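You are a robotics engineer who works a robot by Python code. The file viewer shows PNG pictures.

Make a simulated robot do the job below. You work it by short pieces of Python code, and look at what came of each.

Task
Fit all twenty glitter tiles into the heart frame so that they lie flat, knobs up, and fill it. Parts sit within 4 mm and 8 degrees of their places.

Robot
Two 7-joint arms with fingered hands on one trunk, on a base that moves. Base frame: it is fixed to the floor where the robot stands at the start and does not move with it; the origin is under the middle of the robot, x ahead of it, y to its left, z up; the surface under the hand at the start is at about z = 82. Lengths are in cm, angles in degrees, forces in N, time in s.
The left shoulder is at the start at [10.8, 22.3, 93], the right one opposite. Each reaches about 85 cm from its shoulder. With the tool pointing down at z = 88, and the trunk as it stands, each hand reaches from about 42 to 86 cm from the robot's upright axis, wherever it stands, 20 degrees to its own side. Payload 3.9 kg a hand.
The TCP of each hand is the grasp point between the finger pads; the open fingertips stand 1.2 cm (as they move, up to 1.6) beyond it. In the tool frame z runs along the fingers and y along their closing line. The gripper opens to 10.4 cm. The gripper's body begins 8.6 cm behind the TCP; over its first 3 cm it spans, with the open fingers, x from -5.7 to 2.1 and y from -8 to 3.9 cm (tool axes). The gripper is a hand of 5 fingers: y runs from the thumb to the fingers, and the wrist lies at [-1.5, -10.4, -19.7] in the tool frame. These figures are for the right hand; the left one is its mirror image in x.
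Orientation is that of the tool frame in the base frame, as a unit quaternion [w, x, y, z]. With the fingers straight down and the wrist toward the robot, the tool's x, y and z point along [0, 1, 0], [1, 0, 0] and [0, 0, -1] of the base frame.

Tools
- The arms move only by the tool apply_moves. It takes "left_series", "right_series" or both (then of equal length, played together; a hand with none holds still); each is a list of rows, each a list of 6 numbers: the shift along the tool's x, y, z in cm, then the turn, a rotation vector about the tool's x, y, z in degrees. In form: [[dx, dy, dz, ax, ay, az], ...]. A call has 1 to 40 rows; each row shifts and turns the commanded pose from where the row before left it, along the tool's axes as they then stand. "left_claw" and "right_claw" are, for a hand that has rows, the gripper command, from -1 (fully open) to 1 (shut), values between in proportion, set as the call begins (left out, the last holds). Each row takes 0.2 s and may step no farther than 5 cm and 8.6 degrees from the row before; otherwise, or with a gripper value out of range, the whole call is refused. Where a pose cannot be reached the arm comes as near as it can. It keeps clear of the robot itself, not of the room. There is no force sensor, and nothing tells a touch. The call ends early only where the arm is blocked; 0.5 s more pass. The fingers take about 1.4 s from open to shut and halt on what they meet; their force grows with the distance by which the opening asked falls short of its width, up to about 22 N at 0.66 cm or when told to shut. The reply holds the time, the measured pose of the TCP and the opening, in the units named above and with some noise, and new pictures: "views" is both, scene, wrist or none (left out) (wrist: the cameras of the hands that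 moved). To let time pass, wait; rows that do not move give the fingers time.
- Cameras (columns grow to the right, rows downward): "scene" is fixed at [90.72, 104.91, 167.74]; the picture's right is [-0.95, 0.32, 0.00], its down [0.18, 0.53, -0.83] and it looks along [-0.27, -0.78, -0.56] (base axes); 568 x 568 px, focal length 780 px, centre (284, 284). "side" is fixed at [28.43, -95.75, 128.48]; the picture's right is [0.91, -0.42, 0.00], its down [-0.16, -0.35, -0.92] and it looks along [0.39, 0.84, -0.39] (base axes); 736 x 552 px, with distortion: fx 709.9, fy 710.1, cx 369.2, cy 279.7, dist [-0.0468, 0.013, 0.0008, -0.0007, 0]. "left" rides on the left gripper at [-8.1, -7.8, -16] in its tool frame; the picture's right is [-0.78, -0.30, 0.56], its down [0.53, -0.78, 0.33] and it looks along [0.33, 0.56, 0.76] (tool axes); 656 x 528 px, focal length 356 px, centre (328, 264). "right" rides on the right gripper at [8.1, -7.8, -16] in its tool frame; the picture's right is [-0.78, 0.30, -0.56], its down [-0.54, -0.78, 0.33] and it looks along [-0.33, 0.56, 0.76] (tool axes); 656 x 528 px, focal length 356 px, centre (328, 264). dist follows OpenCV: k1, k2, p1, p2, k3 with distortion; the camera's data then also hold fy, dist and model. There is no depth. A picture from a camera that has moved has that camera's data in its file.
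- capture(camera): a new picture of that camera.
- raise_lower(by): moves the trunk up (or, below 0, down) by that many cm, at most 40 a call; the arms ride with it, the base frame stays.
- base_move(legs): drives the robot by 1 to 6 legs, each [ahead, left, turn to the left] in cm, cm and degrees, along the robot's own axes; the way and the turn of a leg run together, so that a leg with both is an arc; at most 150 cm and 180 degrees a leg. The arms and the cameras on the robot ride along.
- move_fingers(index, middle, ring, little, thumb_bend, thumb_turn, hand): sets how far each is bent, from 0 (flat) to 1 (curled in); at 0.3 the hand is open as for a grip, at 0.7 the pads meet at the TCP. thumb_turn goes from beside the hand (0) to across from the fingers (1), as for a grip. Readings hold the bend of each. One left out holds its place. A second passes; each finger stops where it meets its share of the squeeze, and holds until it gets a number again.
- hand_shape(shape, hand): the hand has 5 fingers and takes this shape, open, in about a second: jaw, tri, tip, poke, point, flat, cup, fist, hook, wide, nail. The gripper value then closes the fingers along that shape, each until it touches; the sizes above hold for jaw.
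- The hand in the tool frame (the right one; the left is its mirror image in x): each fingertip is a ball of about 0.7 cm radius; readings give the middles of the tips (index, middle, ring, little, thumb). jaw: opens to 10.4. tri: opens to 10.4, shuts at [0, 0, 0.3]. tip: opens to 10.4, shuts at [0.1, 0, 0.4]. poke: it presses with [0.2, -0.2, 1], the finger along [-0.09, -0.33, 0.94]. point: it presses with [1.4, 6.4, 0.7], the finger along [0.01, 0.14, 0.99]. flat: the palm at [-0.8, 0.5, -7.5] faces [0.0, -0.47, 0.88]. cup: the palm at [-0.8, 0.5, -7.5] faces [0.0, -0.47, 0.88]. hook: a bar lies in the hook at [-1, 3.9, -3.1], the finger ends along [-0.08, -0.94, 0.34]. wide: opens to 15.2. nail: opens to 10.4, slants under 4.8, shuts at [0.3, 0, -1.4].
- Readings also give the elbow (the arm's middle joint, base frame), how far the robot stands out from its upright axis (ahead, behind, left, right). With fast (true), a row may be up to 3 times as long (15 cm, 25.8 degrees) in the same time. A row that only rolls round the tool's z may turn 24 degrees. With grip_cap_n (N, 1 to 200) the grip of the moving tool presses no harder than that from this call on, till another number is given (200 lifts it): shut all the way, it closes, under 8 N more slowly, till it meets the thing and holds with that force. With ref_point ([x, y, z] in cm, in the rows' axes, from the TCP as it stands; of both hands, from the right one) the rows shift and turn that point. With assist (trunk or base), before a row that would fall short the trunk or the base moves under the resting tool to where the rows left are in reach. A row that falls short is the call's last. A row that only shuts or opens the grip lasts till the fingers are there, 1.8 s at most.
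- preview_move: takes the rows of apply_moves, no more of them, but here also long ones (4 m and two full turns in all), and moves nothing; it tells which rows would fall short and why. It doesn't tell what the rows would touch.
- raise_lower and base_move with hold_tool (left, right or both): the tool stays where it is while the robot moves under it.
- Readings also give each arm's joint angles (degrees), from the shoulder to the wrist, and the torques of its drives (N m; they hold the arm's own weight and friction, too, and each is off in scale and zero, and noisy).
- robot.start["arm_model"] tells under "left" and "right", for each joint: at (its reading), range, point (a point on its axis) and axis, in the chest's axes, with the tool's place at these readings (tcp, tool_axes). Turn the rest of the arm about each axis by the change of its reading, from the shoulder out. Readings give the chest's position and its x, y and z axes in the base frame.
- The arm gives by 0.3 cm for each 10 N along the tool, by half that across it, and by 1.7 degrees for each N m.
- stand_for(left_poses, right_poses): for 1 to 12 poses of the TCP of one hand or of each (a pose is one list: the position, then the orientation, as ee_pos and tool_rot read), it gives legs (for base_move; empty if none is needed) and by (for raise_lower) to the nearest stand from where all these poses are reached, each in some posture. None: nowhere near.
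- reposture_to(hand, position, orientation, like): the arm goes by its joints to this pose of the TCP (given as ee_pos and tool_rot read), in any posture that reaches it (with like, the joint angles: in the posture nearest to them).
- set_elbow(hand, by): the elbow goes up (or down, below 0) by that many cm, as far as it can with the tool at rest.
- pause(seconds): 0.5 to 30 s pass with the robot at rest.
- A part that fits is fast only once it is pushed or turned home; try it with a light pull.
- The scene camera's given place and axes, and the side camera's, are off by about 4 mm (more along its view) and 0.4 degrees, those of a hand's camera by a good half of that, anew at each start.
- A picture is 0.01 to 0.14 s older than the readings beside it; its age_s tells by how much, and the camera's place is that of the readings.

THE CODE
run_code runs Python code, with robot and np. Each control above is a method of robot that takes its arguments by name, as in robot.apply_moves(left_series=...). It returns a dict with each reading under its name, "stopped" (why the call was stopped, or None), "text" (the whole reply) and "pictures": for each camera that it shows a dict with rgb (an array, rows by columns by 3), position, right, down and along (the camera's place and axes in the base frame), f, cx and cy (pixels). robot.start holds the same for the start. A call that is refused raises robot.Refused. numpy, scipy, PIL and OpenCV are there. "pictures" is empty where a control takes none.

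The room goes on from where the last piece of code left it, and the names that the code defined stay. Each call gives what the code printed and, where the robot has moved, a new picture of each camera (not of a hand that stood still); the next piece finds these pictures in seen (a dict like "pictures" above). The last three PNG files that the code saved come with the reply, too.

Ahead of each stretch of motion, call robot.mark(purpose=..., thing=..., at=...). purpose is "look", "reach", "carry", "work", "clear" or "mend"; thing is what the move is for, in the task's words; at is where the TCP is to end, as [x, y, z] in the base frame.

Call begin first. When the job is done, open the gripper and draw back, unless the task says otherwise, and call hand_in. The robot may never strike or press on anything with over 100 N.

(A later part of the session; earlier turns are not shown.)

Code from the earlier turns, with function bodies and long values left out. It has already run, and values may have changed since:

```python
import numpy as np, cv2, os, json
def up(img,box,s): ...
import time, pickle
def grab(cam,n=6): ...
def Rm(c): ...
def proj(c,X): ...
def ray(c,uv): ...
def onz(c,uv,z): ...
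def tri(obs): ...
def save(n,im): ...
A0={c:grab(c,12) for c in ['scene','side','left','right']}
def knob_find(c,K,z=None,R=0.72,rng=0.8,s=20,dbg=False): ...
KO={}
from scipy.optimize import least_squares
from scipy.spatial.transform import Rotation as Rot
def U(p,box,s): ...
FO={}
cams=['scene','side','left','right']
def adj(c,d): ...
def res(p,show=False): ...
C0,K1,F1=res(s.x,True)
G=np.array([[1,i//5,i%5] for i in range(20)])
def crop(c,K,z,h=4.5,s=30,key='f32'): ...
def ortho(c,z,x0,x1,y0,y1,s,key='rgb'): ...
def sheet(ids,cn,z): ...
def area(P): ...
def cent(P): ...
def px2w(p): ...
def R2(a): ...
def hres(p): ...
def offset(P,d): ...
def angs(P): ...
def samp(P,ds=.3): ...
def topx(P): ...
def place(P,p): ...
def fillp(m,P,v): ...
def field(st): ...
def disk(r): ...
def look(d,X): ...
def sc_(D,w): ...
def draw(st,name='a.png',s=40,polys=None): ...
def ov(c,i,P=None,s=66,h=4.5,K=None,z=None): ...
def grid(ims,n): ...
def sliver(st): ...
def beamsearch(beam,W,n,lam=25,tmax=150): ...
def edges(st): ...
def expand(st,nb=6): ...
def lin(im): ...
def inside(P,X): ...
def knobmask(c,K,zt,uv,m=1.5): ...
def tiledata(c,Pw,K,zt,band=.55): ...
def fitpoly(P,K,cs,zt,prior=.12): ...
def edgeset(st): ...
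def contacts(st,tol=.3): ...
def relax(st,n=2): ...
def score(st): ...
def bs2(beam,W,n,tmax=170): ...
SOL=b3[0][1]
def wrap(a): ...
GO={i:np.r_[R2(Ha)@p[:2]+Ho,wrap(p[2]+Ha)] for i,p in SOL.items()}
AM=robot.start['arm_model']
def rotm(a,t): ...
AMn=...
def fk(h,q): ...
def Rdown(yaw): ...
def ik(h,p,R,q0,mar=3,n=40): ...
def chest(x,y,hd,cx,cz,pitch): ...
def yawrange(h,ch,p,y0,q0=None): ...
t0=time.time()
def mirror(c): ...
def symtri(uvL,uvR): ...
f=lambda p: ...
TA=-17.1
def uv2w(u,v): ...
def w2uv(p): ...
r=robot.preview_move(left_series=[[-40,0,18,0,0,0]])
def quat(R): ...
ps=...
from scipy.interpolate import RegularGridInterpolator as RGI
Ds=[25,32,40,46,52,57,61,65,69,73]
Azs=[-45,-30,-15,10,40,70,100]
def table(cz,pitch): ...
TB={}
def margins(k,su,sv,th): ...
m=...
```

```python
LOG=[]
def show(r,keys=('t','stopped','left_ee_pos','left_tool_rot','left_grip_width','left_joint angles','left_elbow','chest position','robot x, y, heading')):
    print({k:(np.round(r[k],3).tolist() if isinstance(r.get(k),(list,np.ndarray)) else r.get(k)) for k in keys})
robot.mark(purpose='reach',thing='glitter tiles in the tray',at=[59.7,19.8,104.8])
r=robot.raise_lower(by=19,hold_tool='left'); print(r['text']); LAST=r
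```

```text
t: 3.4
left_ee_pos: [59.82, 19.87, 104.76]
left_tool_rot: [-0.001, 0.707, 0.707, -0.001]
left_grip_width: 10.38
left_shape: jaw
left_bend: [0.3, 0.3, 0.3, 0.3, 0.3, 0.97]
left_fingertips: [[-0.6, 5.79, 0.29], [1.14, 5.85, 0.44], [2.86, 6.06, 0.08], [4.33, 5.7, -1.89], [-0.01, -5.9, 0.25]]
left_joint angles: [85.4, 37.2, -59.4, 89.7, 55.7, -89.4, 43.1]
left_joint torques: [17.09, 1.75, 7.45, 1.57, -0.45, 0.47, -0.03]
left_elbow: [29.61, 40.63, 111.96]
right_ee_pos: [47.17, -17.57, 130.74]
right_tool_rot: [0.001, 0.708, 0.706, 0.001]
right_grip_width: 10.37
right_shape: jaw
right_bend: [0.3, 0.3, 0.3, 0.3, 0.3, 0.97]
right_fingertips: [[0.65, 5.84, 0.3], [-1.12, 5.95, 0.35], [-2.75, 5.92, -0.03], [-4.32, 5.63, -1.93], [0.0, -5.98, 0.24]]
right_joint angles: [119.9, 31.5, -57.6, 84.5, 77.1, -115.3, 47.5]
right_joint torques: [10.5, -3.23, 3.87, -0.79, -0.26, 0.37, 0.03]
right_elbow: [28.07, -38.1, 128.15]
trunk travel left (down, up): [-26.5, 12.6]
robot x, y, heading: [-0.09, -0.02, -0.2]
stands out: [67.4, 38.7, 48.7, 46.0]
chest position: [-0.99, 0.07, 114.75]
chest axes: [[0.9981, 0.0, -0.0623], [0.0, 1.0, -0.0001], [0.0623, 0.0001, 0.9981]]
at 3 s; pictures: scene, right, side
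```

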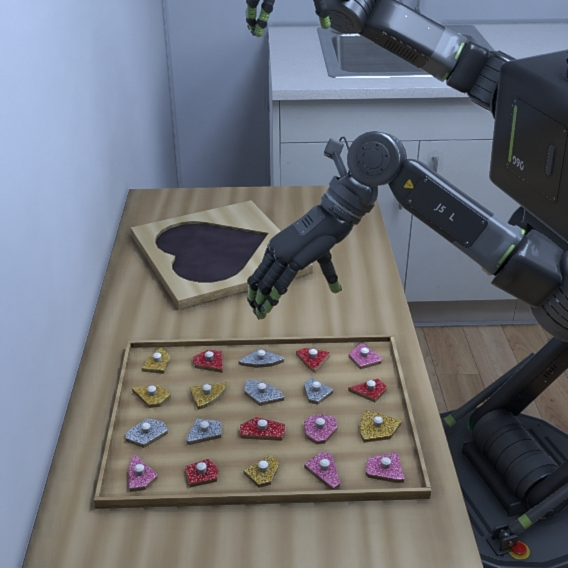

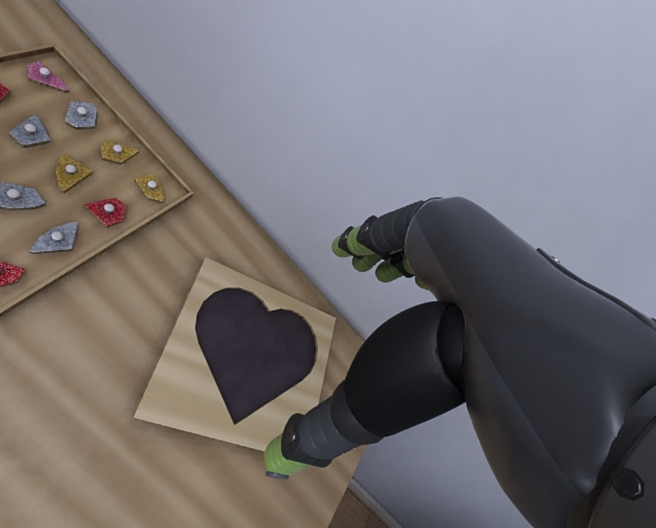

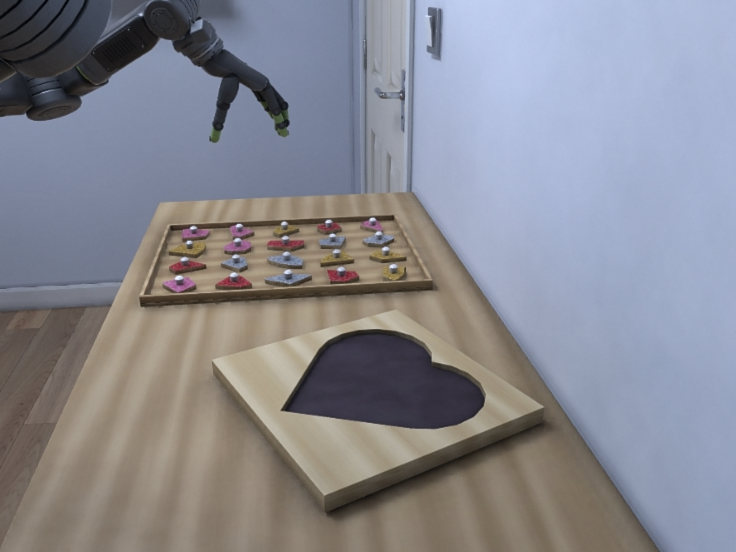

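```python
def wallgap(p,yaw):
    R=Rdown(yaw);pts=[([-8.1,-7.8,-16],3.5),([1.5,-10.4,-19.7],6.5),([4.5,5.5,-3],1.5),([0,6,-5],1.5)]
    return min(87-w2uv(np.array([p[0],p[1],0])+R@np.array(a))[0]-rr for a,rr in pts)
def margins(su,sv,th,k=(114,0)):
    tb=TB[k].copy(); tb[3,6]=[-200,110]; tb[5,6]=[-100,120]; tb[1,:,0]=-240
    f=RGI((Ds,Azs),tb,bounds_error=False,fill_value=None);out=[]
    ys=np.arange(-230,200,5)
    for i in range(20):
        w=[]
        for j,p in enumerate((K1[i],GO[i])):
            d=w2uv(p)-[su,sv];az=np.degrees(np.arctan2(d[1],d[0]));r=f([[np.hypot(*d),az+th]])[0]+az
            if np.hypot(*d)<26: r=np.array([60,-60.])
            r=np.clip(r,WG[i][j][0],WG[i][j][1]);w.append(r)
        out.append(max((min(w[0][1],w[1][1]-D)-max(w[0][0],w[1][0]-D)) for D in(GO[i][2],GO[i][2]-360,GO[i][2]+360)))
    return np.array(out)
def wr(p):
    o=[]
    for sg in(-1,1):
        y=0
        while abs(y)<170 and wallgap(p,y+sg*5+TA)>2:y+=sg*5
        o.append(y)
    return o
WG={i:[wr(K1[i]),wr(GO[i])] for i in range(20)};print(WG)
for th in(35,45,55):
    su=2.7*np.cos(np.radians(th))+22.3*np.sin(np.radians(th))+1
    for sv in(0,4,8,12,16): print(th,round(su,1),sv,margins(su,sv,th).round().astype(int).tolist())
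CT=contacts(SOL)
NB={i:[] for i in range(20)}
for a,b,X0,X1,N,g,_,_ in CT:
    if a>=0:NB[a].append((int(b),N))
    NB[b].append((int(a),-N))
def cone(i,present):
    n=np.array([N for j,N in NB[i] if j<0 or j in present])
    if len(n)==0:return 1,0
    a=np.radians(np.arange(0,360,2));D=np.c_[np.cos(a),np.sin(a)];m=(-D@n.T).min(1);return m.max(),np.degrees(a[m.argmax()])
for last in range(20):
    pres=set(range(20))-{last};o=[];b=[]
    while pres:
        m,i=max((cone(i,pres-{i})[0],i) for i in pres);pres.remove(i);o.append(i);b.append(round(m,2))
    print(last,o,[float(x) for x in sorted(b)[:6]])
```

```text
{0: [[-105, 85], [-100, 80]], 1: [[-170, 170], [-155, 170]], 2: [[-170, 170], [-170, 170]], 3: [[-170, 170], [-165, 170]], 4: [[-170, 170], [-115, 95]], 5: [[-105, 85], [-170, 170]], 6: [[-170, 170], [-120, 100]], 7: [[-170, 170], [-90, 70]], 8: [[-170, 170], [-170, 170]], 9: [[-170, 170], [-170, 170]], 10: [[-105, 85], [-170, 170]], 11: [[-170, 170], [-170, 170]], 12: [[-170, 170], [-150, 170]], 13: [[-170, 170], [-170, 170]], 14: [[-170, 170], [-115, 95]], 15: [[-105, 85], [-170, 170]], 16: [[-170, 170], [-170, 170]], 17: [[-170, 170], [-170, 170]], 18: [[-170, 170], [-170, 170]], 19: [[-170, 170], [-125, 115]]}
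35 16.0 0 [55, 111, 275, 130, 100, 51, 140, 75, 251, 175, 53, 145, 209, 268, 195, -49, 80, 150, 98, 191]
35 16.0 4 [68, 105, 280, 73, 64, 51, 147, 95, 267, 111, 94, 175, 216, 284, 181, 1, 114, 173, 98, 189]
35 16.0 8 [78, 93, 279, 32, 25, 51, 147, 105, 257, 80, 103, 199, 216, 278, 165, 26, 142, 185, 98, 182]
35 16.0 12 [78, 83, 280, 18, -120, 51, 148, 101, 245, 67, 107, 208, 207, 270, 147, 46, 172, 193, 108, 179]
35 16.0 16 [74, 80, 275, 4, -120, 51, 146, 85, 207, -5, 92, 195, 182, 244, 78, 46, 197, 193, 142, 176]
45 18.7 0 [69, 126, 269, 142, 85, 51, 156, 87, 245, 172, 90, 170, 216, 260, 210, -9, 106, 170, 98, 191]
45 18.7 4 [80, 116, 265, 79, 49, 51, 163, 108, 253, 93, 100, 197, 216, 266, 205, 27, 138, 184, 98, 191]
45 18.7 8 [90, 110, 263, 42, -120, 51, 166, 122, 262, 63, 111, 222, 216, 271, 189, 46, 168, 193, 98, 191]
45 18.7 12 [102, 109, 263, 28, -120, 51, 157, 115, 236, 7, 124, 245, 203, 279, 143, 46, 195, 193, 100, 191]
45 18.7 16 [106, 95, 251, -12, -120, 51, 145, 102, 192, -65, 122, 217, 188, 245, 63, 46, 219, 193, 135, 189]
55 20.8 0 [78, 127, 262, 125, 82, 51, 169, 96, 235, 165, 96, 187, 216, 256, 210, 21, 126, 179, 98, 191]
55 20.8 4 [91, 110, 257, 66, -20, 51, 169, 117, 240, 76, 109, 213, 216, 256, 210, 45, 157, 192, 98, 191]
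55 20.8 8 [111, 124, 254, 50, -120, 51, 169, 123, 247, 22, 124, 248, 216, 258, 202, 46, 185, 193, 98, 191]
55 20.8 12 [114, 116, 248, -16, -120, 51, 151, 123, 213, -7, 124, 273, 195, 265, 136, 46, 211, 193, 99, 191]
55 20.8 16 [114, 104, 221, -40, -120, 51, 137, 111, 170, -120, 124, 246, 196, 230, 70, 46, 237, 193, 128, 191]
0 [7, 4, 14, 3, 11, 1, 8, 13, 9, 18, 17, 16, 10, 19, 15, 5, 2, 12, 6] [-0.37, -0.02, 0.01, 0.13, 0.14, 0.19]
1 [11, 4, 19, 0, 10, 7, 14, 3, 8, 13, 16, 9, 6, 12, 5, 2, 15, 17, 18] [-0.26, -0.14, 0.1, 0.16, 0.18, 0.19]
2 [5, 15, 16, 17, 12, 10, 6, 19, 13, 1, 11, 18, 9, 8, 3, 4, 14, 0, 7] [-0.08, 0.03, 0.08, 0.12, 0.16, 0.24]
3 [11, 8, 14, 4, 1, 7, 0, 13, 9, 18, 17, 16, 10, 19, 15, 5, 2, 12, 6] [-0.08, -0.02, 0.01, 0.08, 0.13, 0.19]
4 [1, 11, 19, 0, 10, 7, 14, 3, 8, 13, 16, 9, 6, 12, 5, 2, 15, 17, 18] [-0.26, 0.04, 0.1, 0.16, 0.18, 0.19]
5 [15, 2, 16, 17, 12, 10, 6, 19, 13, 1, 11, 18, 9, 8, 3, 4, 14, 0, 7] [0.03, 0.08, 0.12, 0.13, 0.16, 0.24]
6 [19, 0, 4, 1, 10, 12, 7, 14, 3, 11, 8, 13, 16, 9, 5, 2, 15, 17, 18] [0.01, 0.07, 0.08, 0.18, 0.19, 0.21]
7 [4, 14, 0, 3, 11, 1, 8, 13, 9, 18, 17, 16, 10, 19, 15, 5, 2, 12, 6] [-0.27, -0.02, 0.01, 0.13, 0.19, 0.23]
8 [11, 3, 14, 4, 1, 7, 0, 13, 9, 18, 17, 16, 10, 19, 15, 5, 2, 12, 6] [-0.17, -0.08, -0.02, 0.01, 0.08, 0.13]
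9 [8, 11, 3, 14, 4, 1, 13, 7, 0, 18, 17, 16, 10, 19, 15, 5, 2, 12, 6] [-0.2, -0.17, -0.08, -0.02, 0.08, 0.13]
10 [19, 6, 12, 1, 4, 0, 7, 14, 3, 11, 8, 13, 16, 9, 5, 2, 15, 17, 18] [-0.14, 0.09, 0.1, 0.18, 0.19, 0.24]
11 [1, 4, 19, 0, 10, 7, 14, 3, 8, 13, 16, 9, 6, 12, 5, 2, 15, 17, 18] [-0.26, -0.14, -0.11, 0.1, 0.18, 0.19]
12 [6, 19, 10, 1, 4, 0, 7, 14, 3, 11, 8, 13, 16, 9, 5, 2, 15, 17, 18] [0.05, 0.07, 0.09, 0.18, 0.19, 0.24]
13 [16, 17, 15, 5, 10, 18, 9, 8, 11, 1, 3, 19, 4, 14, 0, 7, 2, 12, 6] [-0.09, 0.0, 0.13, 0.24, 0.24, 0.26]
14 [3, 11, 8, 4, 1, 7, 0, 13, 9, 18, 17, 16, 10, 19, 15, 5, 2, 12, 6] [-0.08, -0.02, 0.01, 0.13, 0.19, 0.23]
15 [5, 2, 16, 17, 12, 10, 6, 19, 13, 1, 11, 18, 9, 8, 3, 4, 14, 0, 7] [-0.0, 0.03, 0.08, 0.12, 0.13, 0.16]
16 [15, 5, 17, 2, 12, 10, 6, 19, 13, 1, 11, 18, 9, 8, 3, 4, 14, 0, 7] [-0.4, 0.03, 0.12, 0.13, 0.16, 0.24]
17 [16, 15, 5, 2, 12, 10, 6, 19, 13, 1, 11, 18, 9, 8, 3, 4, 14, 0, 7] [-0.19, 0.03, 0.12, 0.13, 0.24, 0.24]
18 [9, 17, 13, 16, 8, 11, 3, 1, 10, 15, 5, 19, 4, 14, 0, 7, 2, 12, 6] [-0.19, -0.04, 0.13, 0.19, 0.24, 0.24]
19 [6, 0, 4, 1, 10, 12, 7, 14, 3, 11, 8, 13, 16, 9, 5, 2, 15, 17, 18] [0.01, 0.08, 0.1, 0.18, 0.19, 0.21]
at 3 s; pictures: none, as the robot has not moved
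```

```python
print(onz(C0['scene'],[(430,322),(520,322)],0).round(0))
th=np.radians(-57);d=uv2w(0.5,-9.3)-[-.09,-.02]
al=R2(28.5)@d/(np.sin(th/2)/(th/2));print(al)
robot.mark(purpose='reach',thing='glitter tiles in the tray',at=[59.7,19.8,104.8])
r=robot.base_move(legs=[[float(al[0]),float(al[1]),-57]],hold_tool='left'); print(r['text']); LAST=r
```

```text
[[-31. -90.   0.]
 [-62. -79.   0.]]
[ 2.49971359 -9.33749259]
t: 11.9
left_ee_pos: [59.24, 20.98, 104.82]
left_tool_rot: [0.001, 0.702, 0.712, 0.001]
left_grip_width: 10.38
left_shape: jaw
left_bend: [0.3, 0.3, 0.3, 0.3, 0.3, 0.97]
left_fingertips: [[-0.6, 5.79, 0.29], [1.14, 5.85, 0.44], [2.86, 6.06, 0.08], [4.33, 5.7, -1.89], [-0.01, -5.9, 0.25]]
left_joint angles: [81.6, 144.9, -72.0, 112.2, 85.6, -63.6, 29.5]
left_joint torques: [-6.39, 3.43, 8.42, -0.24, -0.45, 0.64, 0.09]
left_elbow: [21.07, 33.18, 120.74]
right_ee_pos: [9.72, -57.72, 131.0]
right_tool_rot: [0.0, 0.957, 0.291, 0.001]
right_grip_width: 10.37
right_shape: jaw
right_bend: [0.3, 0.3, 0.3, 0.3, 0.3, 0.97]
right_fingertips: [[0.65, 5.84, 0.3], [-1.12, 5.95, 0.35], [-2.75, 5.92, -0.03], [-4.32, 5.63, -1.93], [0.0, -5.98, 0.24]]
right_joint angles: [119.5, 31.5, -57.6, 84.3, 77.2, -115.1, 47.6]
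right_joint torques: [10.15, -2.37, 3.74, -0.47, -0.3, 0.51, -0.02]
right_elbow: [-18.12, -53.51, 128.68]
trunk travel left (down, up): [-26.6, 12.6]
robot x, y, heading: [-1.63, -8.73, -56.2]
stands out: [54.5, 38.7, 75.8, 45.8]
chest position: [-2.79, -7.75, 115.05]
chest axes: [[0.5564, -0.829, -0.0569], [0.8303, 0.5574, -0.0014], [0.0329, -0.0465, 0.9984]]
at 12 s; pictures: scene, right, left, side
```

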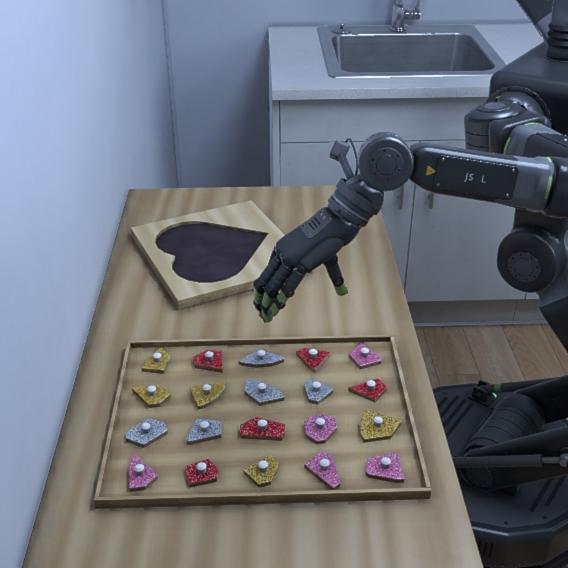

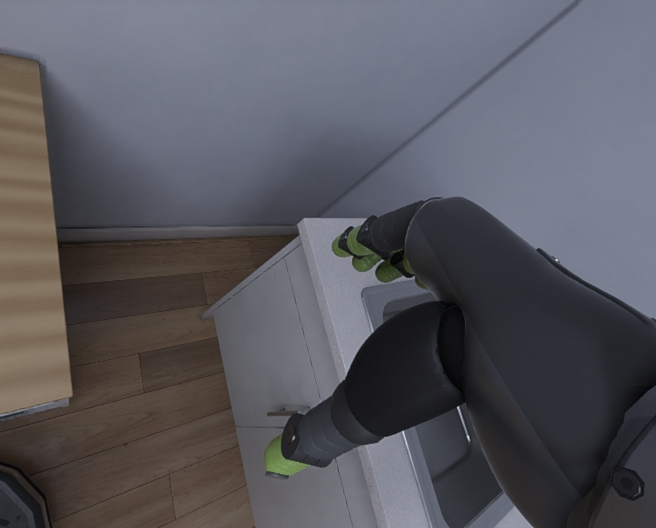

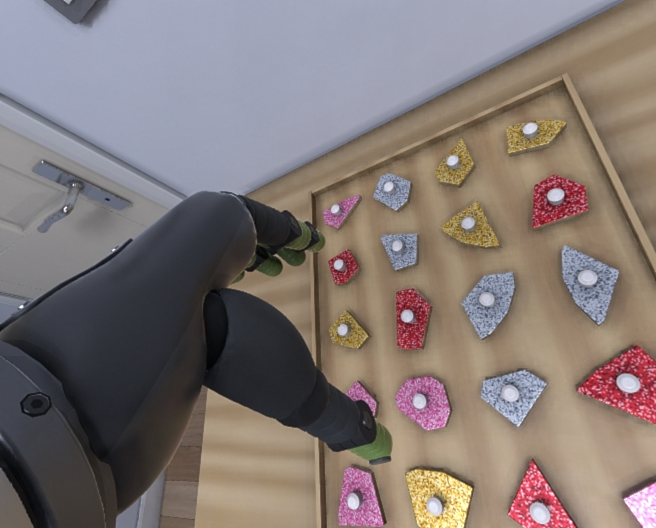

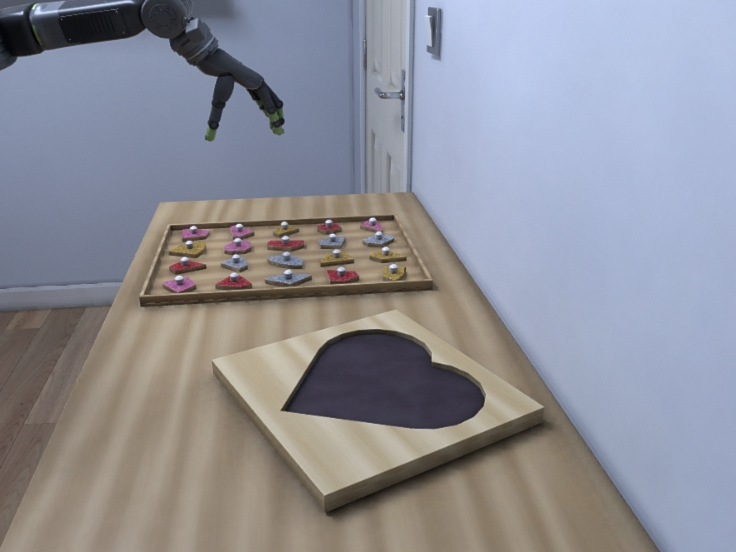

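```python
ML=np.array([-0.05,0.24,-0.13,0.05,0.06,0.02])
VIEWS=[]
def snap(cam='left',n=4,keep=True):
    q=grab(cam,n); q['cx']-=.5;q['cy']-=.5; q['half']=True
    return q
def knobs_seen(c,ids,pos,thr=40):
    o={}
    for i in ids:
        r=knob_find(c,pos[i])
        if r is not None and r[1]>thr: o[i]=r
    return o
v=snap(); VIEWS.append(v); c=adj(v,ML)
o=knobs_seen(c,range(20),K1)
print({i:(x[2]-K1[i])[:2].round(2).tolist() for i,x in o.items()})
robot.mark(purpose='reach',thing='pink glitter tile for the tip',at=[60,33,88])
r=robot.hand_shape(shape='tri',hand='left'); print(r['text']); LAST=r
```

```text
{0: [-0.01, 0.12], 1: [0.01, 0.11], 2: [0.02, 0.1], 3: [0.04, 0.09], 5: [-0.01, 0.09], 6: [-0.01, 0.1], 7: [0.0, 0.08], 8: [0.03, 0.06], 9: [0.02, 0.0], 10: [-0.01, 0.08], 11: [-0.01, 0.05], 12: [-0.0, 0.06], 13: [0.01, 0.04], 14: [0.07, 0.05], 15: [-0.02, 0.08], 16: [0.01, 0.07], 17: [-0.01, 0.04], 19: [0.03, 0.01]}
t: 12.8
left_ee_pos: [59.22, 20.94, 104.86]
left_tool_rot: [0.0, 0.702, 0.712, 0.002]
left_grip_width: 10.19
left_shape: tri
left_bend: [0.31, 0.3, 0.92, 0.92, 0.3, 0.97]
left_fingertips: [[-0.85, 5.81, 0.33], [0.92, 5.99, 0.43], [2.49, -0.74, -5.04], [3.68, -0.89, -5.65], [-0.01, -5.9, 0.25]]
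left_joint angles: [81.6, 144.9, -72.0, 112.3, 85.6, -63.6, 29.6]
left_joint torques: [-6.43, 4.05, 7.84, -0.6, -0.4, 0.68, 0.1]
left_elbow: [21.07, 33.18, 120.74]
right_ee_pos: [9.67, -57.57, 131.03]
right_tool_rot: [0.0, 0.957, 0.291, 0.002]
right_grip_width: 10.37
right_shape: jaw
right_bend: [0.3, 0.3, 0.3, 0.3, 0.3, 0.97]
right_fingertips: [[0.65, 5.84, 0.3], [-1.12, 5.95, 0.35], [-2.75, 5.92, -0.03], [-4.32, 5.63, -1.93], [0.0, -5.98, 0.24]]
right_joint angles: [119.5, 31.5, -57.6, 84.3, 77.2, -115.0, 47.5]
right_joint torques: [10.21, -2.89, 3.78, -0.57, -0.29, 0.44, 0.06]
right_elbow: [-17.98, -53.39, 128.59]
trunk travel left (down, up): [-26.6, 12.6]
robot x, y, heading: [-1.63, -8.72, -56.2]
stands out: [54.6, 38.7, 75.0, 45.9]
chest position: [-2.79, -7.78, 115.05]
chest axes: [[0.5565, -0.8289, -0.0572], [0.8302, 0.5575, -0.0012], [0.0329, -0.0468, 0.9984]]
at 13 s; pictures: scene, side
```

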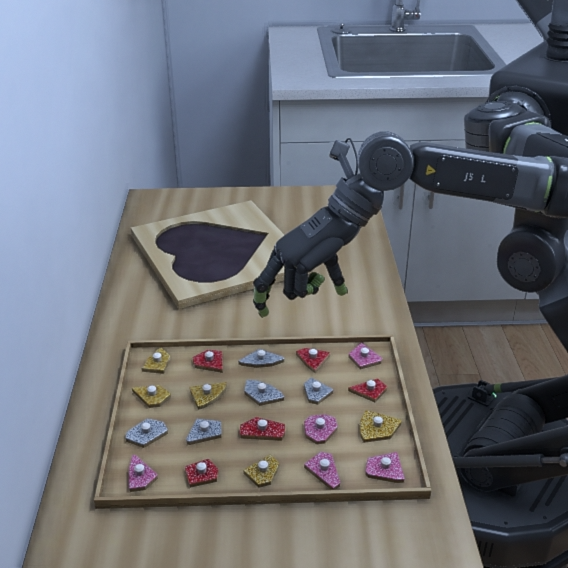

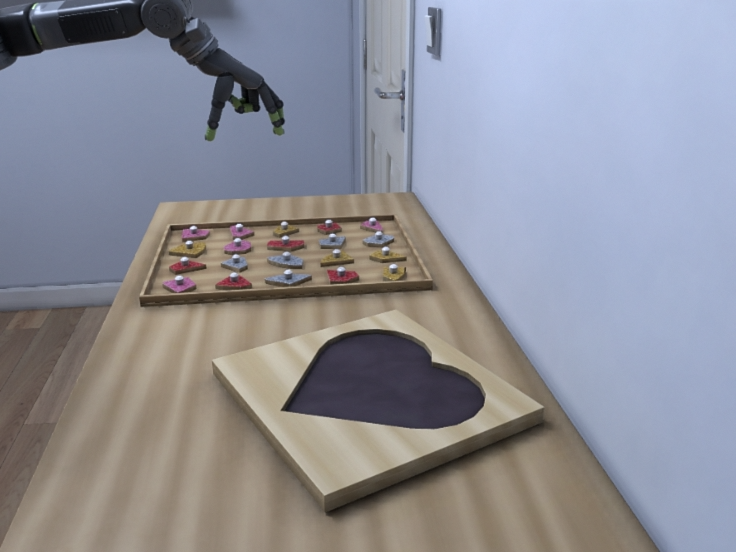

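```python
def q2R(q): return Rot.from_quat([q[1],q[2],q[3],q[0]]).as_matrix()
def yaw_of(R): return np.degrees(np.arctan2(R[1,1]-R[0,0],R[0,1]+R[1,0]))
CMD={'p':np.array(LAST['left_ee_pos']),'R':q2R(LAST['left_tool_rot'])}; CMD['yaw']=yaw_of(CMD['R']); print(CMD)
def mkrows(poses,p=None,R=None):
    p=CMD['p'] if p is None else p; R=CMD['R'] if R is None else R; rows=[]
    for P,Rn in poses:
        rows.append([float(x) for x in np.r_[R.T@(P-p),np.degrees(Rot.from_matrix(R.T@Rn).as_rotvec())]]); p,R=P,Rn
    return rows
def seg(a,b,n): a=np.array(a,float);b=np.array(b,float); return [a+(b-a)*(k+1)/n for k in range(n)]
def here(): return np.r_[CMD['p'],CMD['yaw']]
def prev(wps):
    pts=[];a=here()
    for b in wps:
        b=np.array(b,float); pts+=seg(a,b,max(1,int(np.ceil(abs(b[3]-a[3])/60))));a=b
    r=robot.preview_move(left_series=mkrows([(x[:3],Rdown(x[3])) for x in pts])); return r
for y0,D in[(-90,118.5),(-75,118.5),(-60,118.5),(-45,118.5),(-30,118.5),(70,-241.5)]:
    r=prev([[*K1[18,:2],89,y0],[*K1[18,:2],84.6,y0],[*K1[18,:2],90,y0],[*GO[18][:2],90,y0+D],[*GO[18][:2],85.5,y0+D]])
    print(y0,r['text'].split('\nleft fingertips')[0])
print(r.keys())
```

```text
{'p': array([ 59.22,  20.94, 104.86]), 'R': array([[-0.01414751,  0.99989597,  0.0028087 ],
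       [ 0.99989597,  0.01413951,  0.00284871],
       [ 0.0028087 ,  0.00284871, -0.999992  ]]), 'yaw': np.float64(0.8103935547894254)}
-90 every row is in reach
-75 every row is in reach
-60 every row is in reach
-45 every row is in reach
-30 every row is in reach
70 every row is in reach
dict_keys(['stopped', 'text', 'every row is in reach', 'left fingertips at the last pose, as now bent (base frame)', 'pictures'])
at 13 s; pictures: scene, side
```

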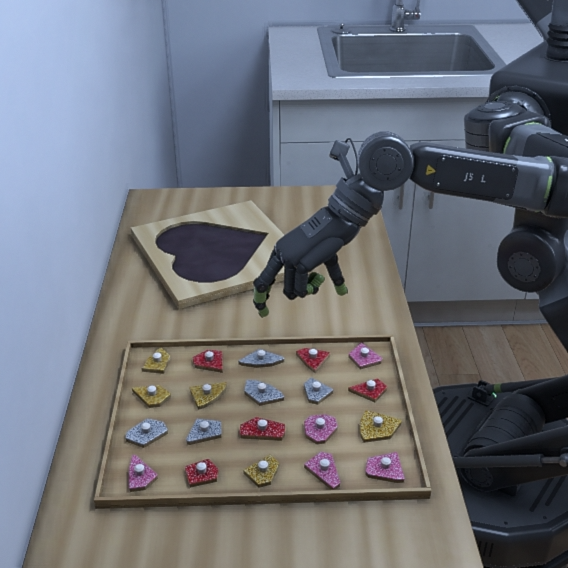

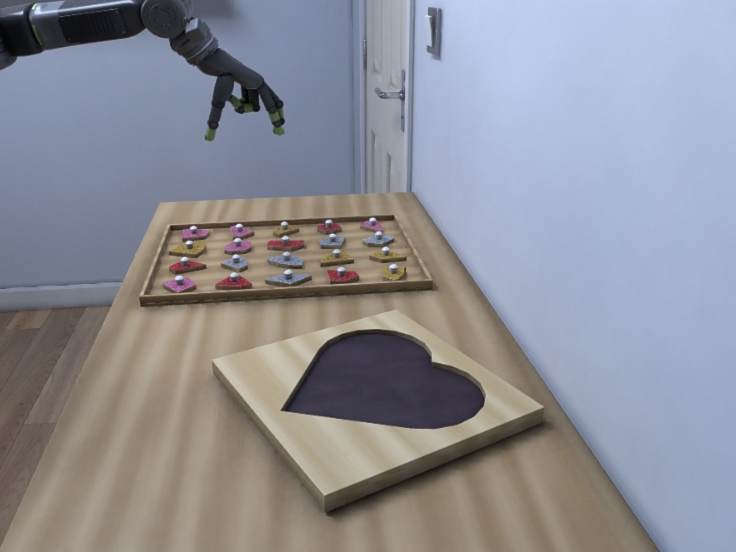

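```python
def path(wps,vmax=4.2,wmax=8.2,start=None,ease=True):
    P=np.array([here() if start is None else start]+[np.array(w,float) for w in wps])
    d=np.diff(P,axis=0); L=np.maximum(np.linalg.norm(d[:,:3],axis=1)/vmax,np.abs(d[:,3])/wmax)+1e-6
    s=np.r_[0,np.cumsum(L)]; S=s[-1]
    if ease and S>2:
        n=int(np.ceil(S+1.2)); w=np.ones(n); w[0]=.5; w[-1]=.3
        if n>6: w[-2]=.7; n2=w.sum()
        while w.sum()<S: w=np.insert(w,1,1.)
    else: w=np.ones(max(1,int(np.ceil(S))))
    t=np.cumsum(w)/w.sum()*S
    return [np.array([np.interp(x,s,P[:,k]) for k in range(4)]) for x in t]
TILT=np.eye(3)
def run(pts,claw=None,cap=None,views=None):
    global LAST
    for k0 in range(0,len(pts),40):
        pp=pts[k0:k0+40]
        poses=[(x[:3],TILT@Rdown(x[3])) for x in pp]; kw={}
        if claw is not None: kw['left_claw']=float(claw)
        if cap is not None: kw['grip_cap_n']=cap
        r=robot.apply_moves(left_series=mkrows(poses),**kw); LAST=r
        CMD['p'],CMD['R']=poses[-1][0].copy(),poses[-1][1]; CMD['yaw']=float(pp[-1][3])
        Rm_=q2R(r['left_tool_rot']); e=np.array(r['left_ee_pos'])-CMD['p']; er=np.degrees(Rot.from_matrix(Rm_@CMD['R'].T).as_rotvec())
        LOG.append((pp[-1],{k:v for k,v in r.items() if k!='pictures'}))
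        print('t',r['t'],'pos',r['left_ee_pos'],'err',e.round(2),er.round(1),'w',r['left_grip_width'],'elb',r['left_elbow'],'q',np.round(r['left_joint angles']).astype(int).tolist(),'STOP '+str(r['stopped']) if r['stopped'] else '')
        if r['stopped'] or np.abs(e).max()>1: print(r['text']); raise RuntimeError('stopped')
    return r
def cl(w): return 1-w/5.2
robot.mark(purpose='reach',thing='pink glitter tile for the tip',at=[*map(float,K1[18,:2]),84.7])
r=run(path([[*K1[18,:2],88,-70]]),claw=cl(3.2)); print(r['left_fingertips'],r['chest position'])
```

```text
t 16.3 pos [60.19, 32.67, 88.07] err [ 0.16 -0.28  0.07] [-0.   0.1  0. ] w 3.28 elb [29.97, 31.08, 109.14] q [111, 129, -96, 53, 114, -89, -90] 
[[-0.79, 2.34, 0.41], [0.8, 2.3, 0.34], [2.4, -0.69, -5.49], [3.68, -0.81, -6.19], [-0.06, -2.38, 0.27]] [-2.67, -7.7, 115.07]
at 16 s; pictures: scene, left, side
```

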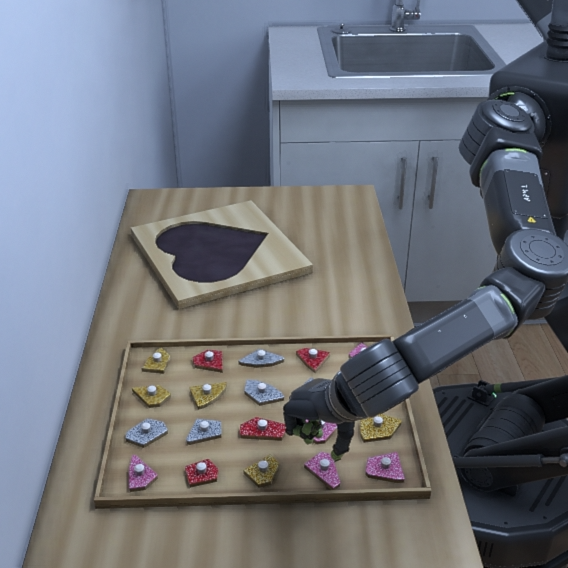

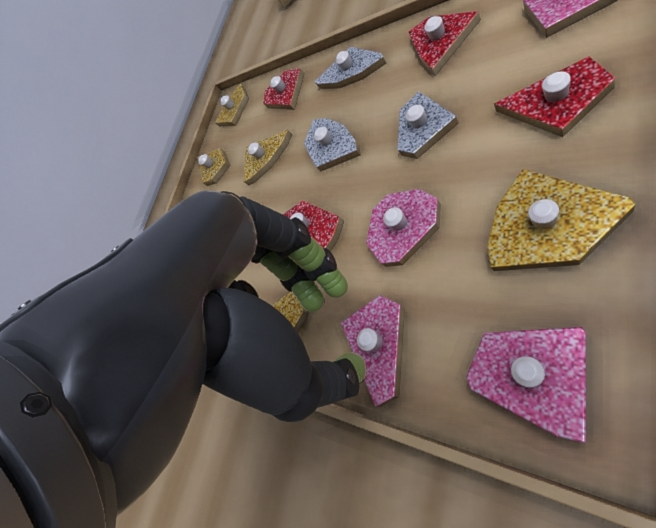

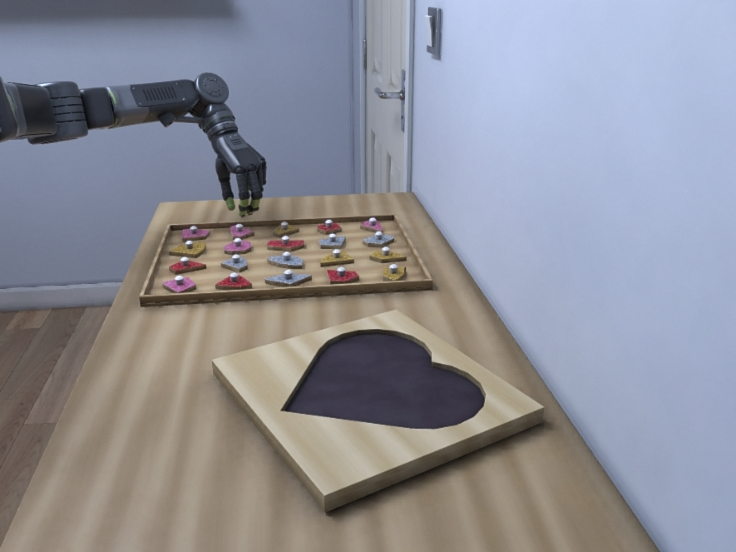

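```python
v=snap(n=6); v['rd']=LAST; VIEWS.append(v); c=adj(v,ML)
o=knobs_seen(c,range(20),K1)
print({i:((x[2]-K1[i])[:2].round(2).tolist(),int(x[1])) for i,x in o.items()})
Rt=q2R(LAST['left_tool_rot']); print((v['position']-LAST['left_ee_pos'])@Rt,(Rm(v)@Rt).round(4))
save('a.png',up(v['f32'],(280,160,656,460),5))
save('b.png',up(v['f32'],(380,0,656,160),6))
```

```text
{0: ([0.38, -0.48], 75), 1: ([0.27, -0.4], 85), 2: ([0.22, -0.38], 73), 3: ([0.18, -0.28], 120), 5: ([0.43, -0.43], 83), 6: ([0.33, -0.35], 83), 7: ([0.23, -0.3], 72), 8: ([0.16, -0.24], 83), 9: ([0.14, -0.23], 139), 12: ([0.18, -0.4], 52), 13: ([0.15, -0.2], 103), 14: ([0.16, -0.19], 124), 18: ([0.17, -0.17], 95), 19: ([0.13, -0.16], 92)}
[ -8.06569322  -7.74663007 -16.04145615] [[-0.7767 -0.2949  0.5566]
 [ 0.5336 -0.7776  0.3326]
 [ 0.3347  0.5553  0.7613]]
at 16 s; pictures: a.png, b.png
```

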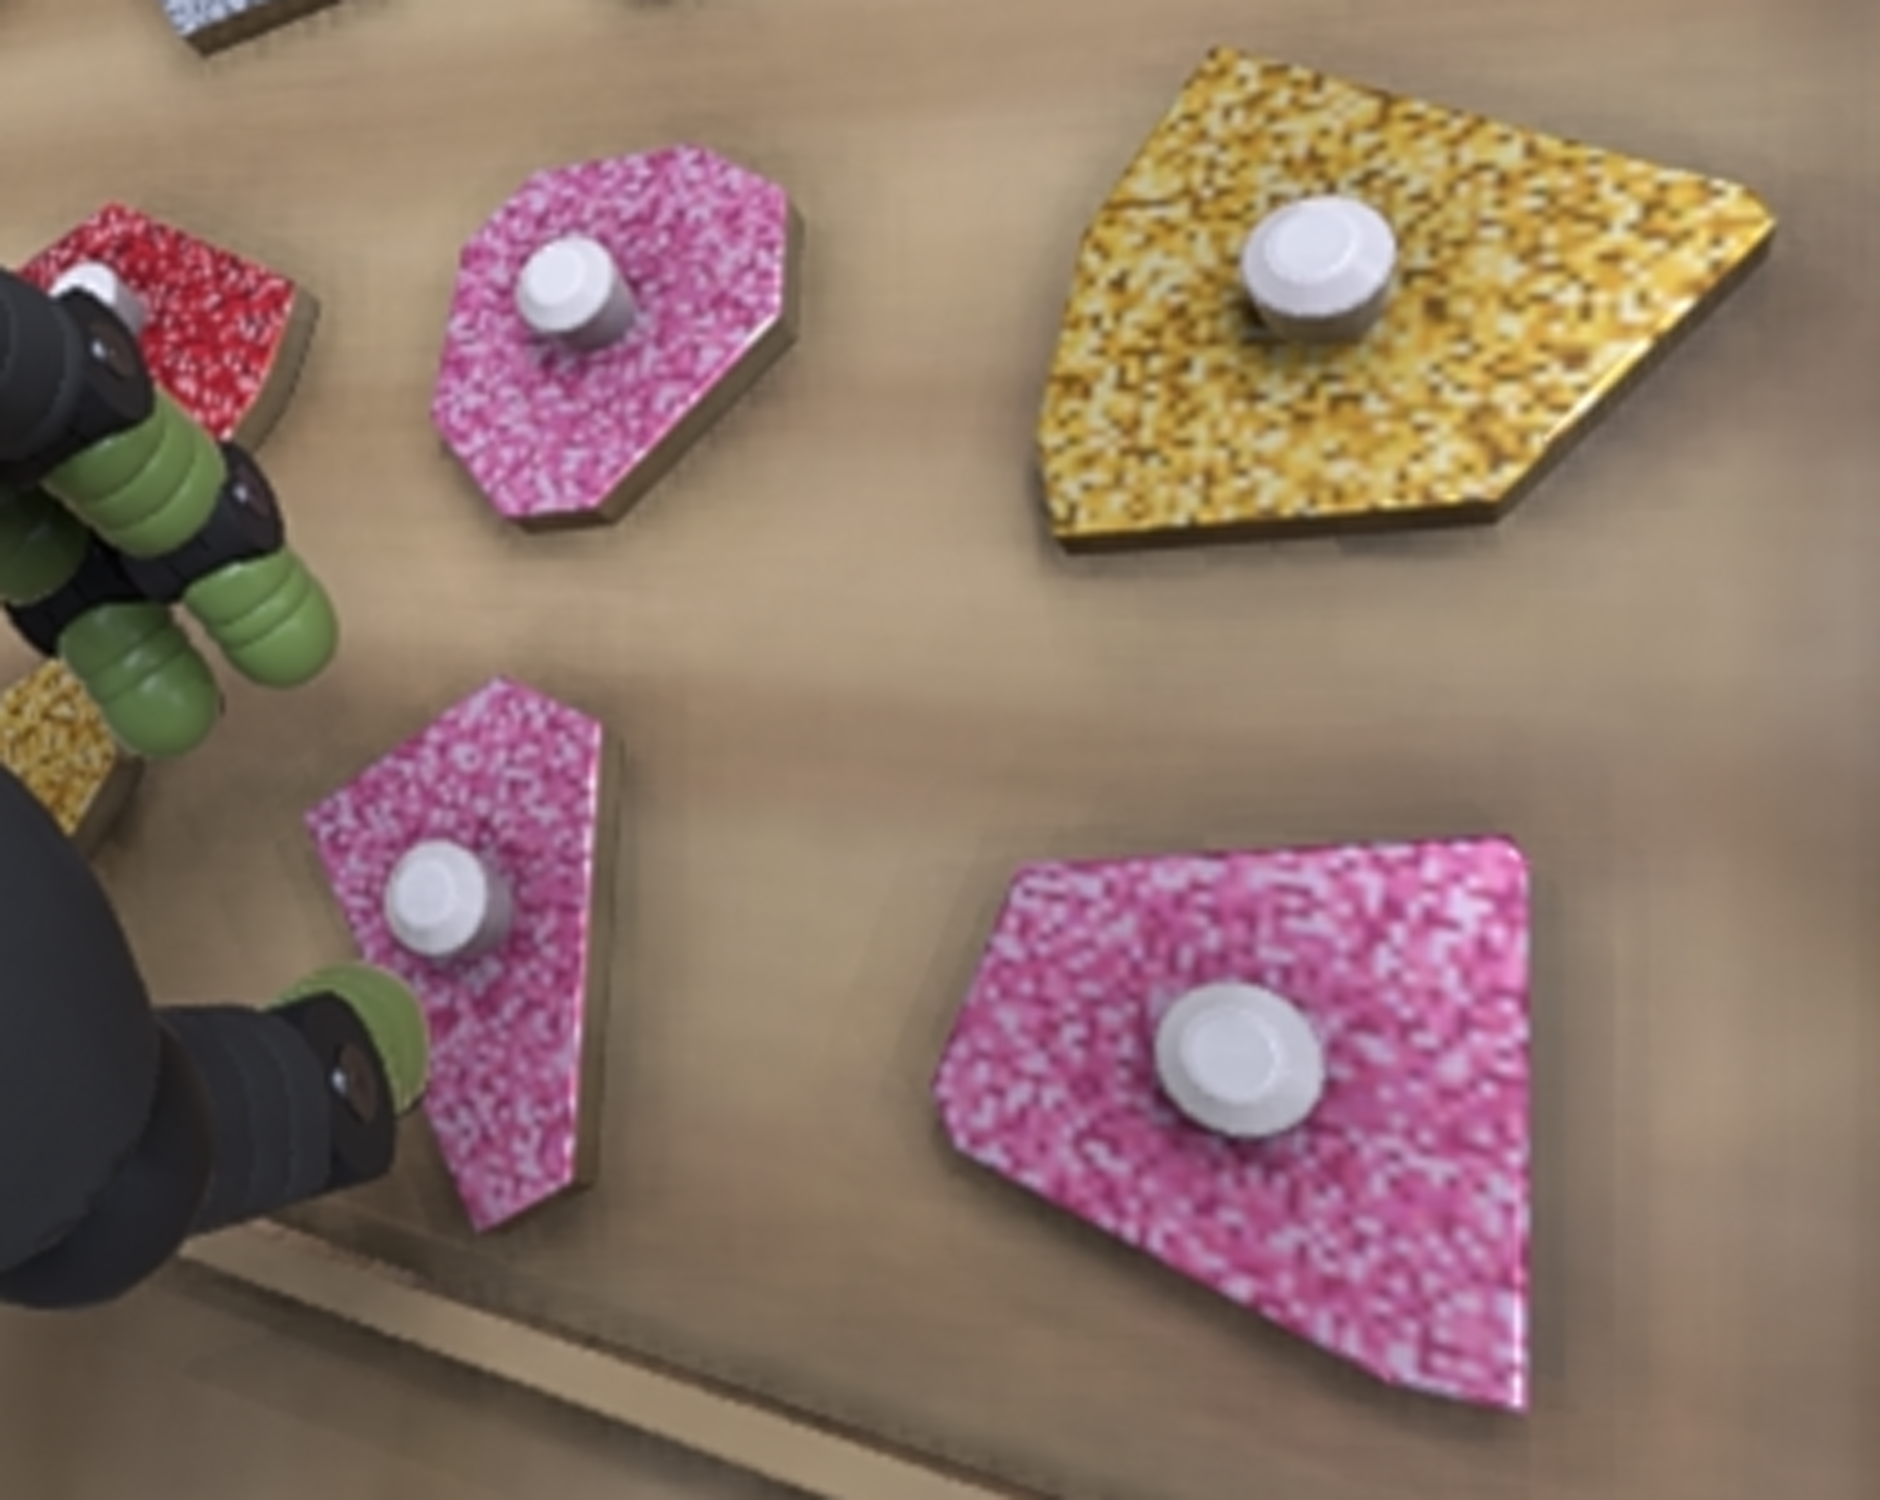

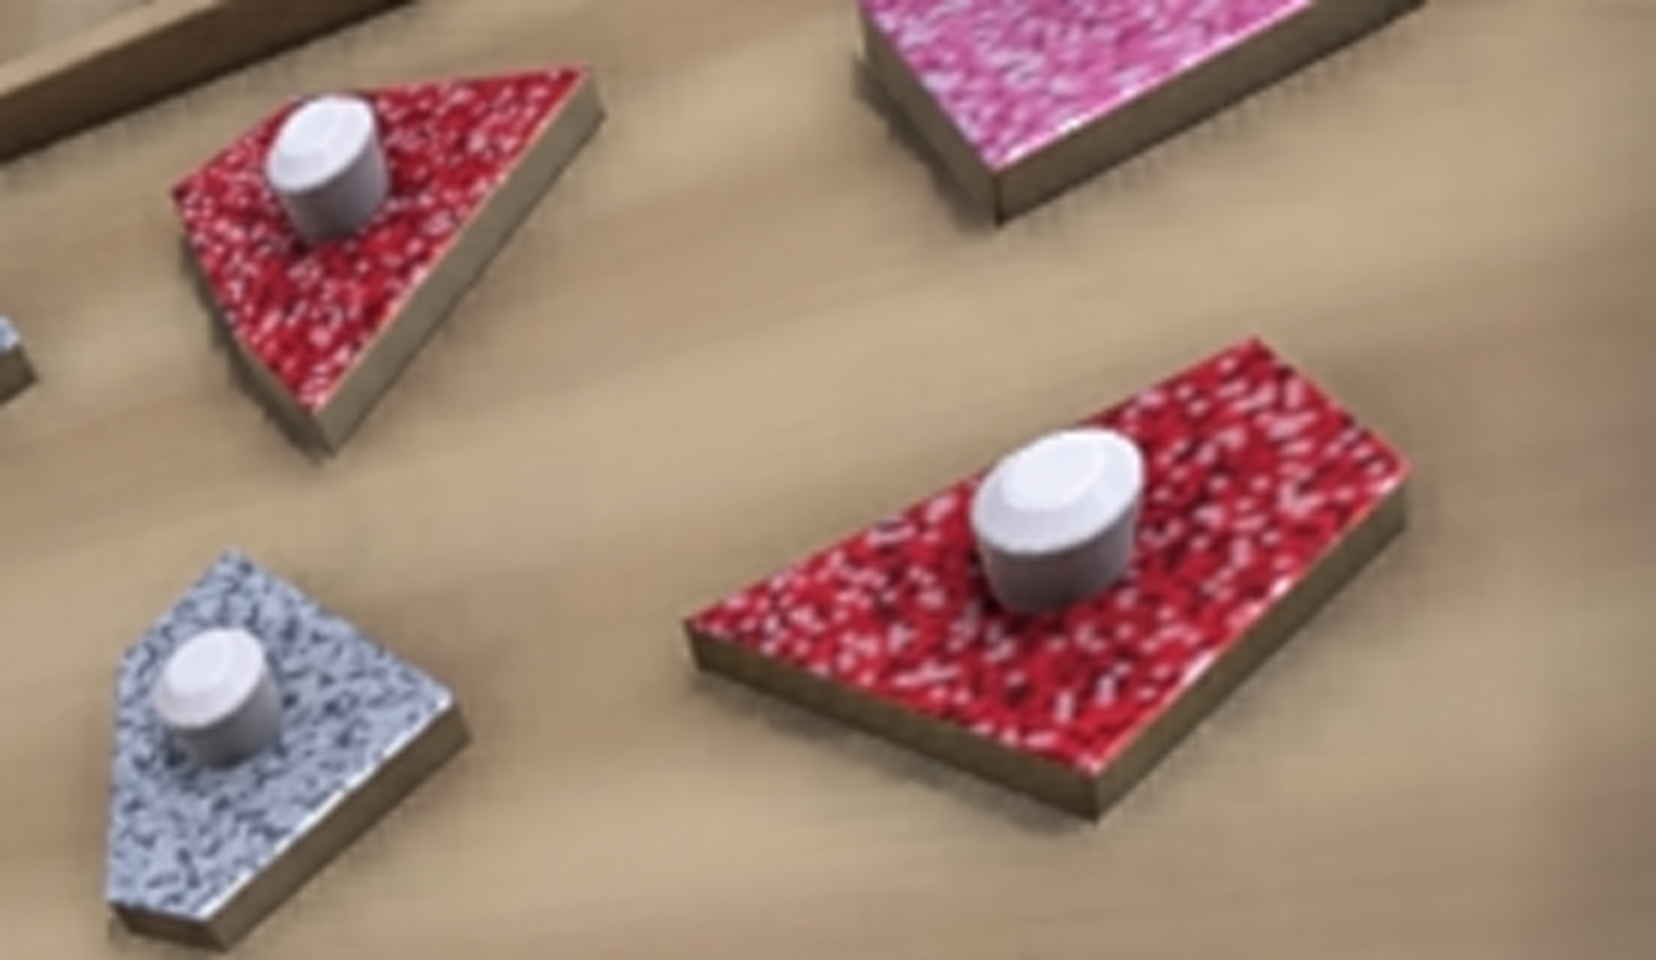

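```python
OBS=[]  # (view, kind, {i:uv})
OBS.append((A0['left'],{i:KO['left',i][0] for i in range(20) if ('left',i) in KO and KO['left',i][1]>30}))
o=knobs_seen(adj(VIEWS[0],ML),range(20),K1); OBS.append((VIEWS[0],{i:x[0] for i,x in o.items() if i not in(9,14,18)}))
o=knobs_seen(adj(VIEWS[1],ML),range(20),K1); OBS.append((VIEWS[1],{i:x[0] for i,x in o.items() if i not in(12,)}))
# fingertip ball centres seen in the last view (pixels) and as read (tool frame)
TIPS=[(VIEWS[1],U((281,629),(280,160),5),[-0.79,2.34,0.41]),(VIEWS[1],U((163,699),(280,160),5),[0.8,2.3,0.34])]
CT_=dict(position=np.array([-8.07,-7.75,-16.04]),right=np.array([-0.7767,-0.2949,0.5566]),down=np.array([0.5336,-0.7776,0.3326]),along=np.array([0.3347,0.5553,0.7613]),f=355.8,cx=327.5,cy=263.5)
for _,uv,X in TIPS: print(uv,proj(CT_,X),proj(adj(CT_,ML),X))
def jit(c,d):
    # reading noise: shift and turn about the TCP
    q=dict(c);R=Rm(c);tcp=c['position']-R.T@(Rm(CT_)@CT_['position']);dR=Rot.from_rotvec(np.radians(d[3:])).as_matrix()
    q['position']=tcp+d[:3]+dR@(c['position']-tcp);q['right'],q['down'],q['along']=R@dR.T;return q
def ba(p,show=False):
    cs={c:adj(A0[c],p[6*k:6*k+6]) for k,c in enumerate(cams)};ml=p[12:18]
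    zk,zf=p[24:26];o=p[26:28];a=p[28];K=np.c_[o+np.c_[-(G[:,2])*p[29],G[:,1]*p[30]]@R2(a).T,np.full(20,zk)];F=np.c_[p[31:43].reshape(6,2),np.full(6,zf)]
    r=[]
    for (c,i),v in KO.items():
        if v[1]<30 or c=='left': continue
        e=proj(cs[c],K[i])-v[0]
        if c=='side': e=e-[0,p[43]]
        if c=='scene': e=e-[0,p[44]]
        r+=list(e/0.2)
    for (c,i),v in FO.items(): r+=list((proj(cs[c],F[i])-v)/0.35)
    vs=[]
    for k,(v,ob) in enumerate(OBS):
        d=p[45+6*k:51+6*k];c=adj(jit(v,d),ml);vs.append(c);r+=list(d/[.04,.04,.04,.08,.08,.08])
        e=proj(c,K[list(ob)])-np.array(list(ob.values()));r+=list(e.ravel()/.25)
        if show: print(k,d.round(2),np.abs(e).max().round(2),e.std().round(2))
    for _,uv,X in TIPS:
        e=proj(adj(CT_,ml),X)-uv;r+=list(e/1.2)
        if show: print('tip',e)
    for k,c in enumerate(cams): r+=list(p[6*k:6*k+6]/([.3,.3,.5,.3,.3,.3] if k<2 else [.17,.17,.25,.2,.2,.2]))
    r+=[p[43]/.5,p[44]/.2]
    return (cs,K,F,vs) if show else np.array(r)
p0=np.r_[np.zeros(24),84.4,84.3,77.74,1.35,-17.1,8.74,8.33,F1[:,:2].ravel(),0,0,np.zeros(6*len(OBS))]
s=least_squares(ba,p0);C1,K2,F2,VS=ba(s.x,True);PB=s.x
print(s.x[:24].reshape(4,6).round(2),s.x[24:31].round(3),s.x[43:45],s.cost,np.sqrt(np.diag(np.linalg.inv(s.jac.T@s.jac)))[24:31].round(3));print(F2.round(2))
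```

```text
[335.8 285.4] [336.60018891 289.62441434] [337.76750307 285.02627597]
[312.2 299.4] [315.03931858 303.55003261] [316.31857662 298.94766961]
0 [ 0.01  0.03 -0.03  0.05 -0.07  0.02] 0.28 0.1
1 [-0.01 -0.02  0.06  0.   -0.01 -0.02] 0.23 0.08
2 [-0.01 -0.   -0.03  0.06  0.08 -0.  ] 0.28 0.12
tip [-0.90355236  0.30814765]
tip [1.31855017 0.2023203 ]
[[-0.06  0.03  0.92 -0.06 -0.07 -0.26]
 [ 0.07 -0.25 -0.68  0.26  0.1  -0.09]
 [ 0.07  0.17 -0.15  0.12 -0.08 -0.  ]
 [ 0.02 -0.06  0.47 -0.02  0.01 -0.2 ]] [ 84.456  84.332  77.626   1.254 -17.115   8.714   8.313] [ 0.28780607 -0.0382617 ] 47.60208022074129 [0.087 0.098 0.059 0.059 0.082 0.016 0.015]
[[ 70.73 -13.39  84.33]
 [ 74.4  -43.29  84.33]
 [ 46.54 -46.53  84.33]
 [ 42.96 -16.73  84.33]
 [ 47.29 -31.22  84.33]
 [ 67.95 -28.82  84.33]]
at 16 s; pictures: none, as the robot has not moved
```

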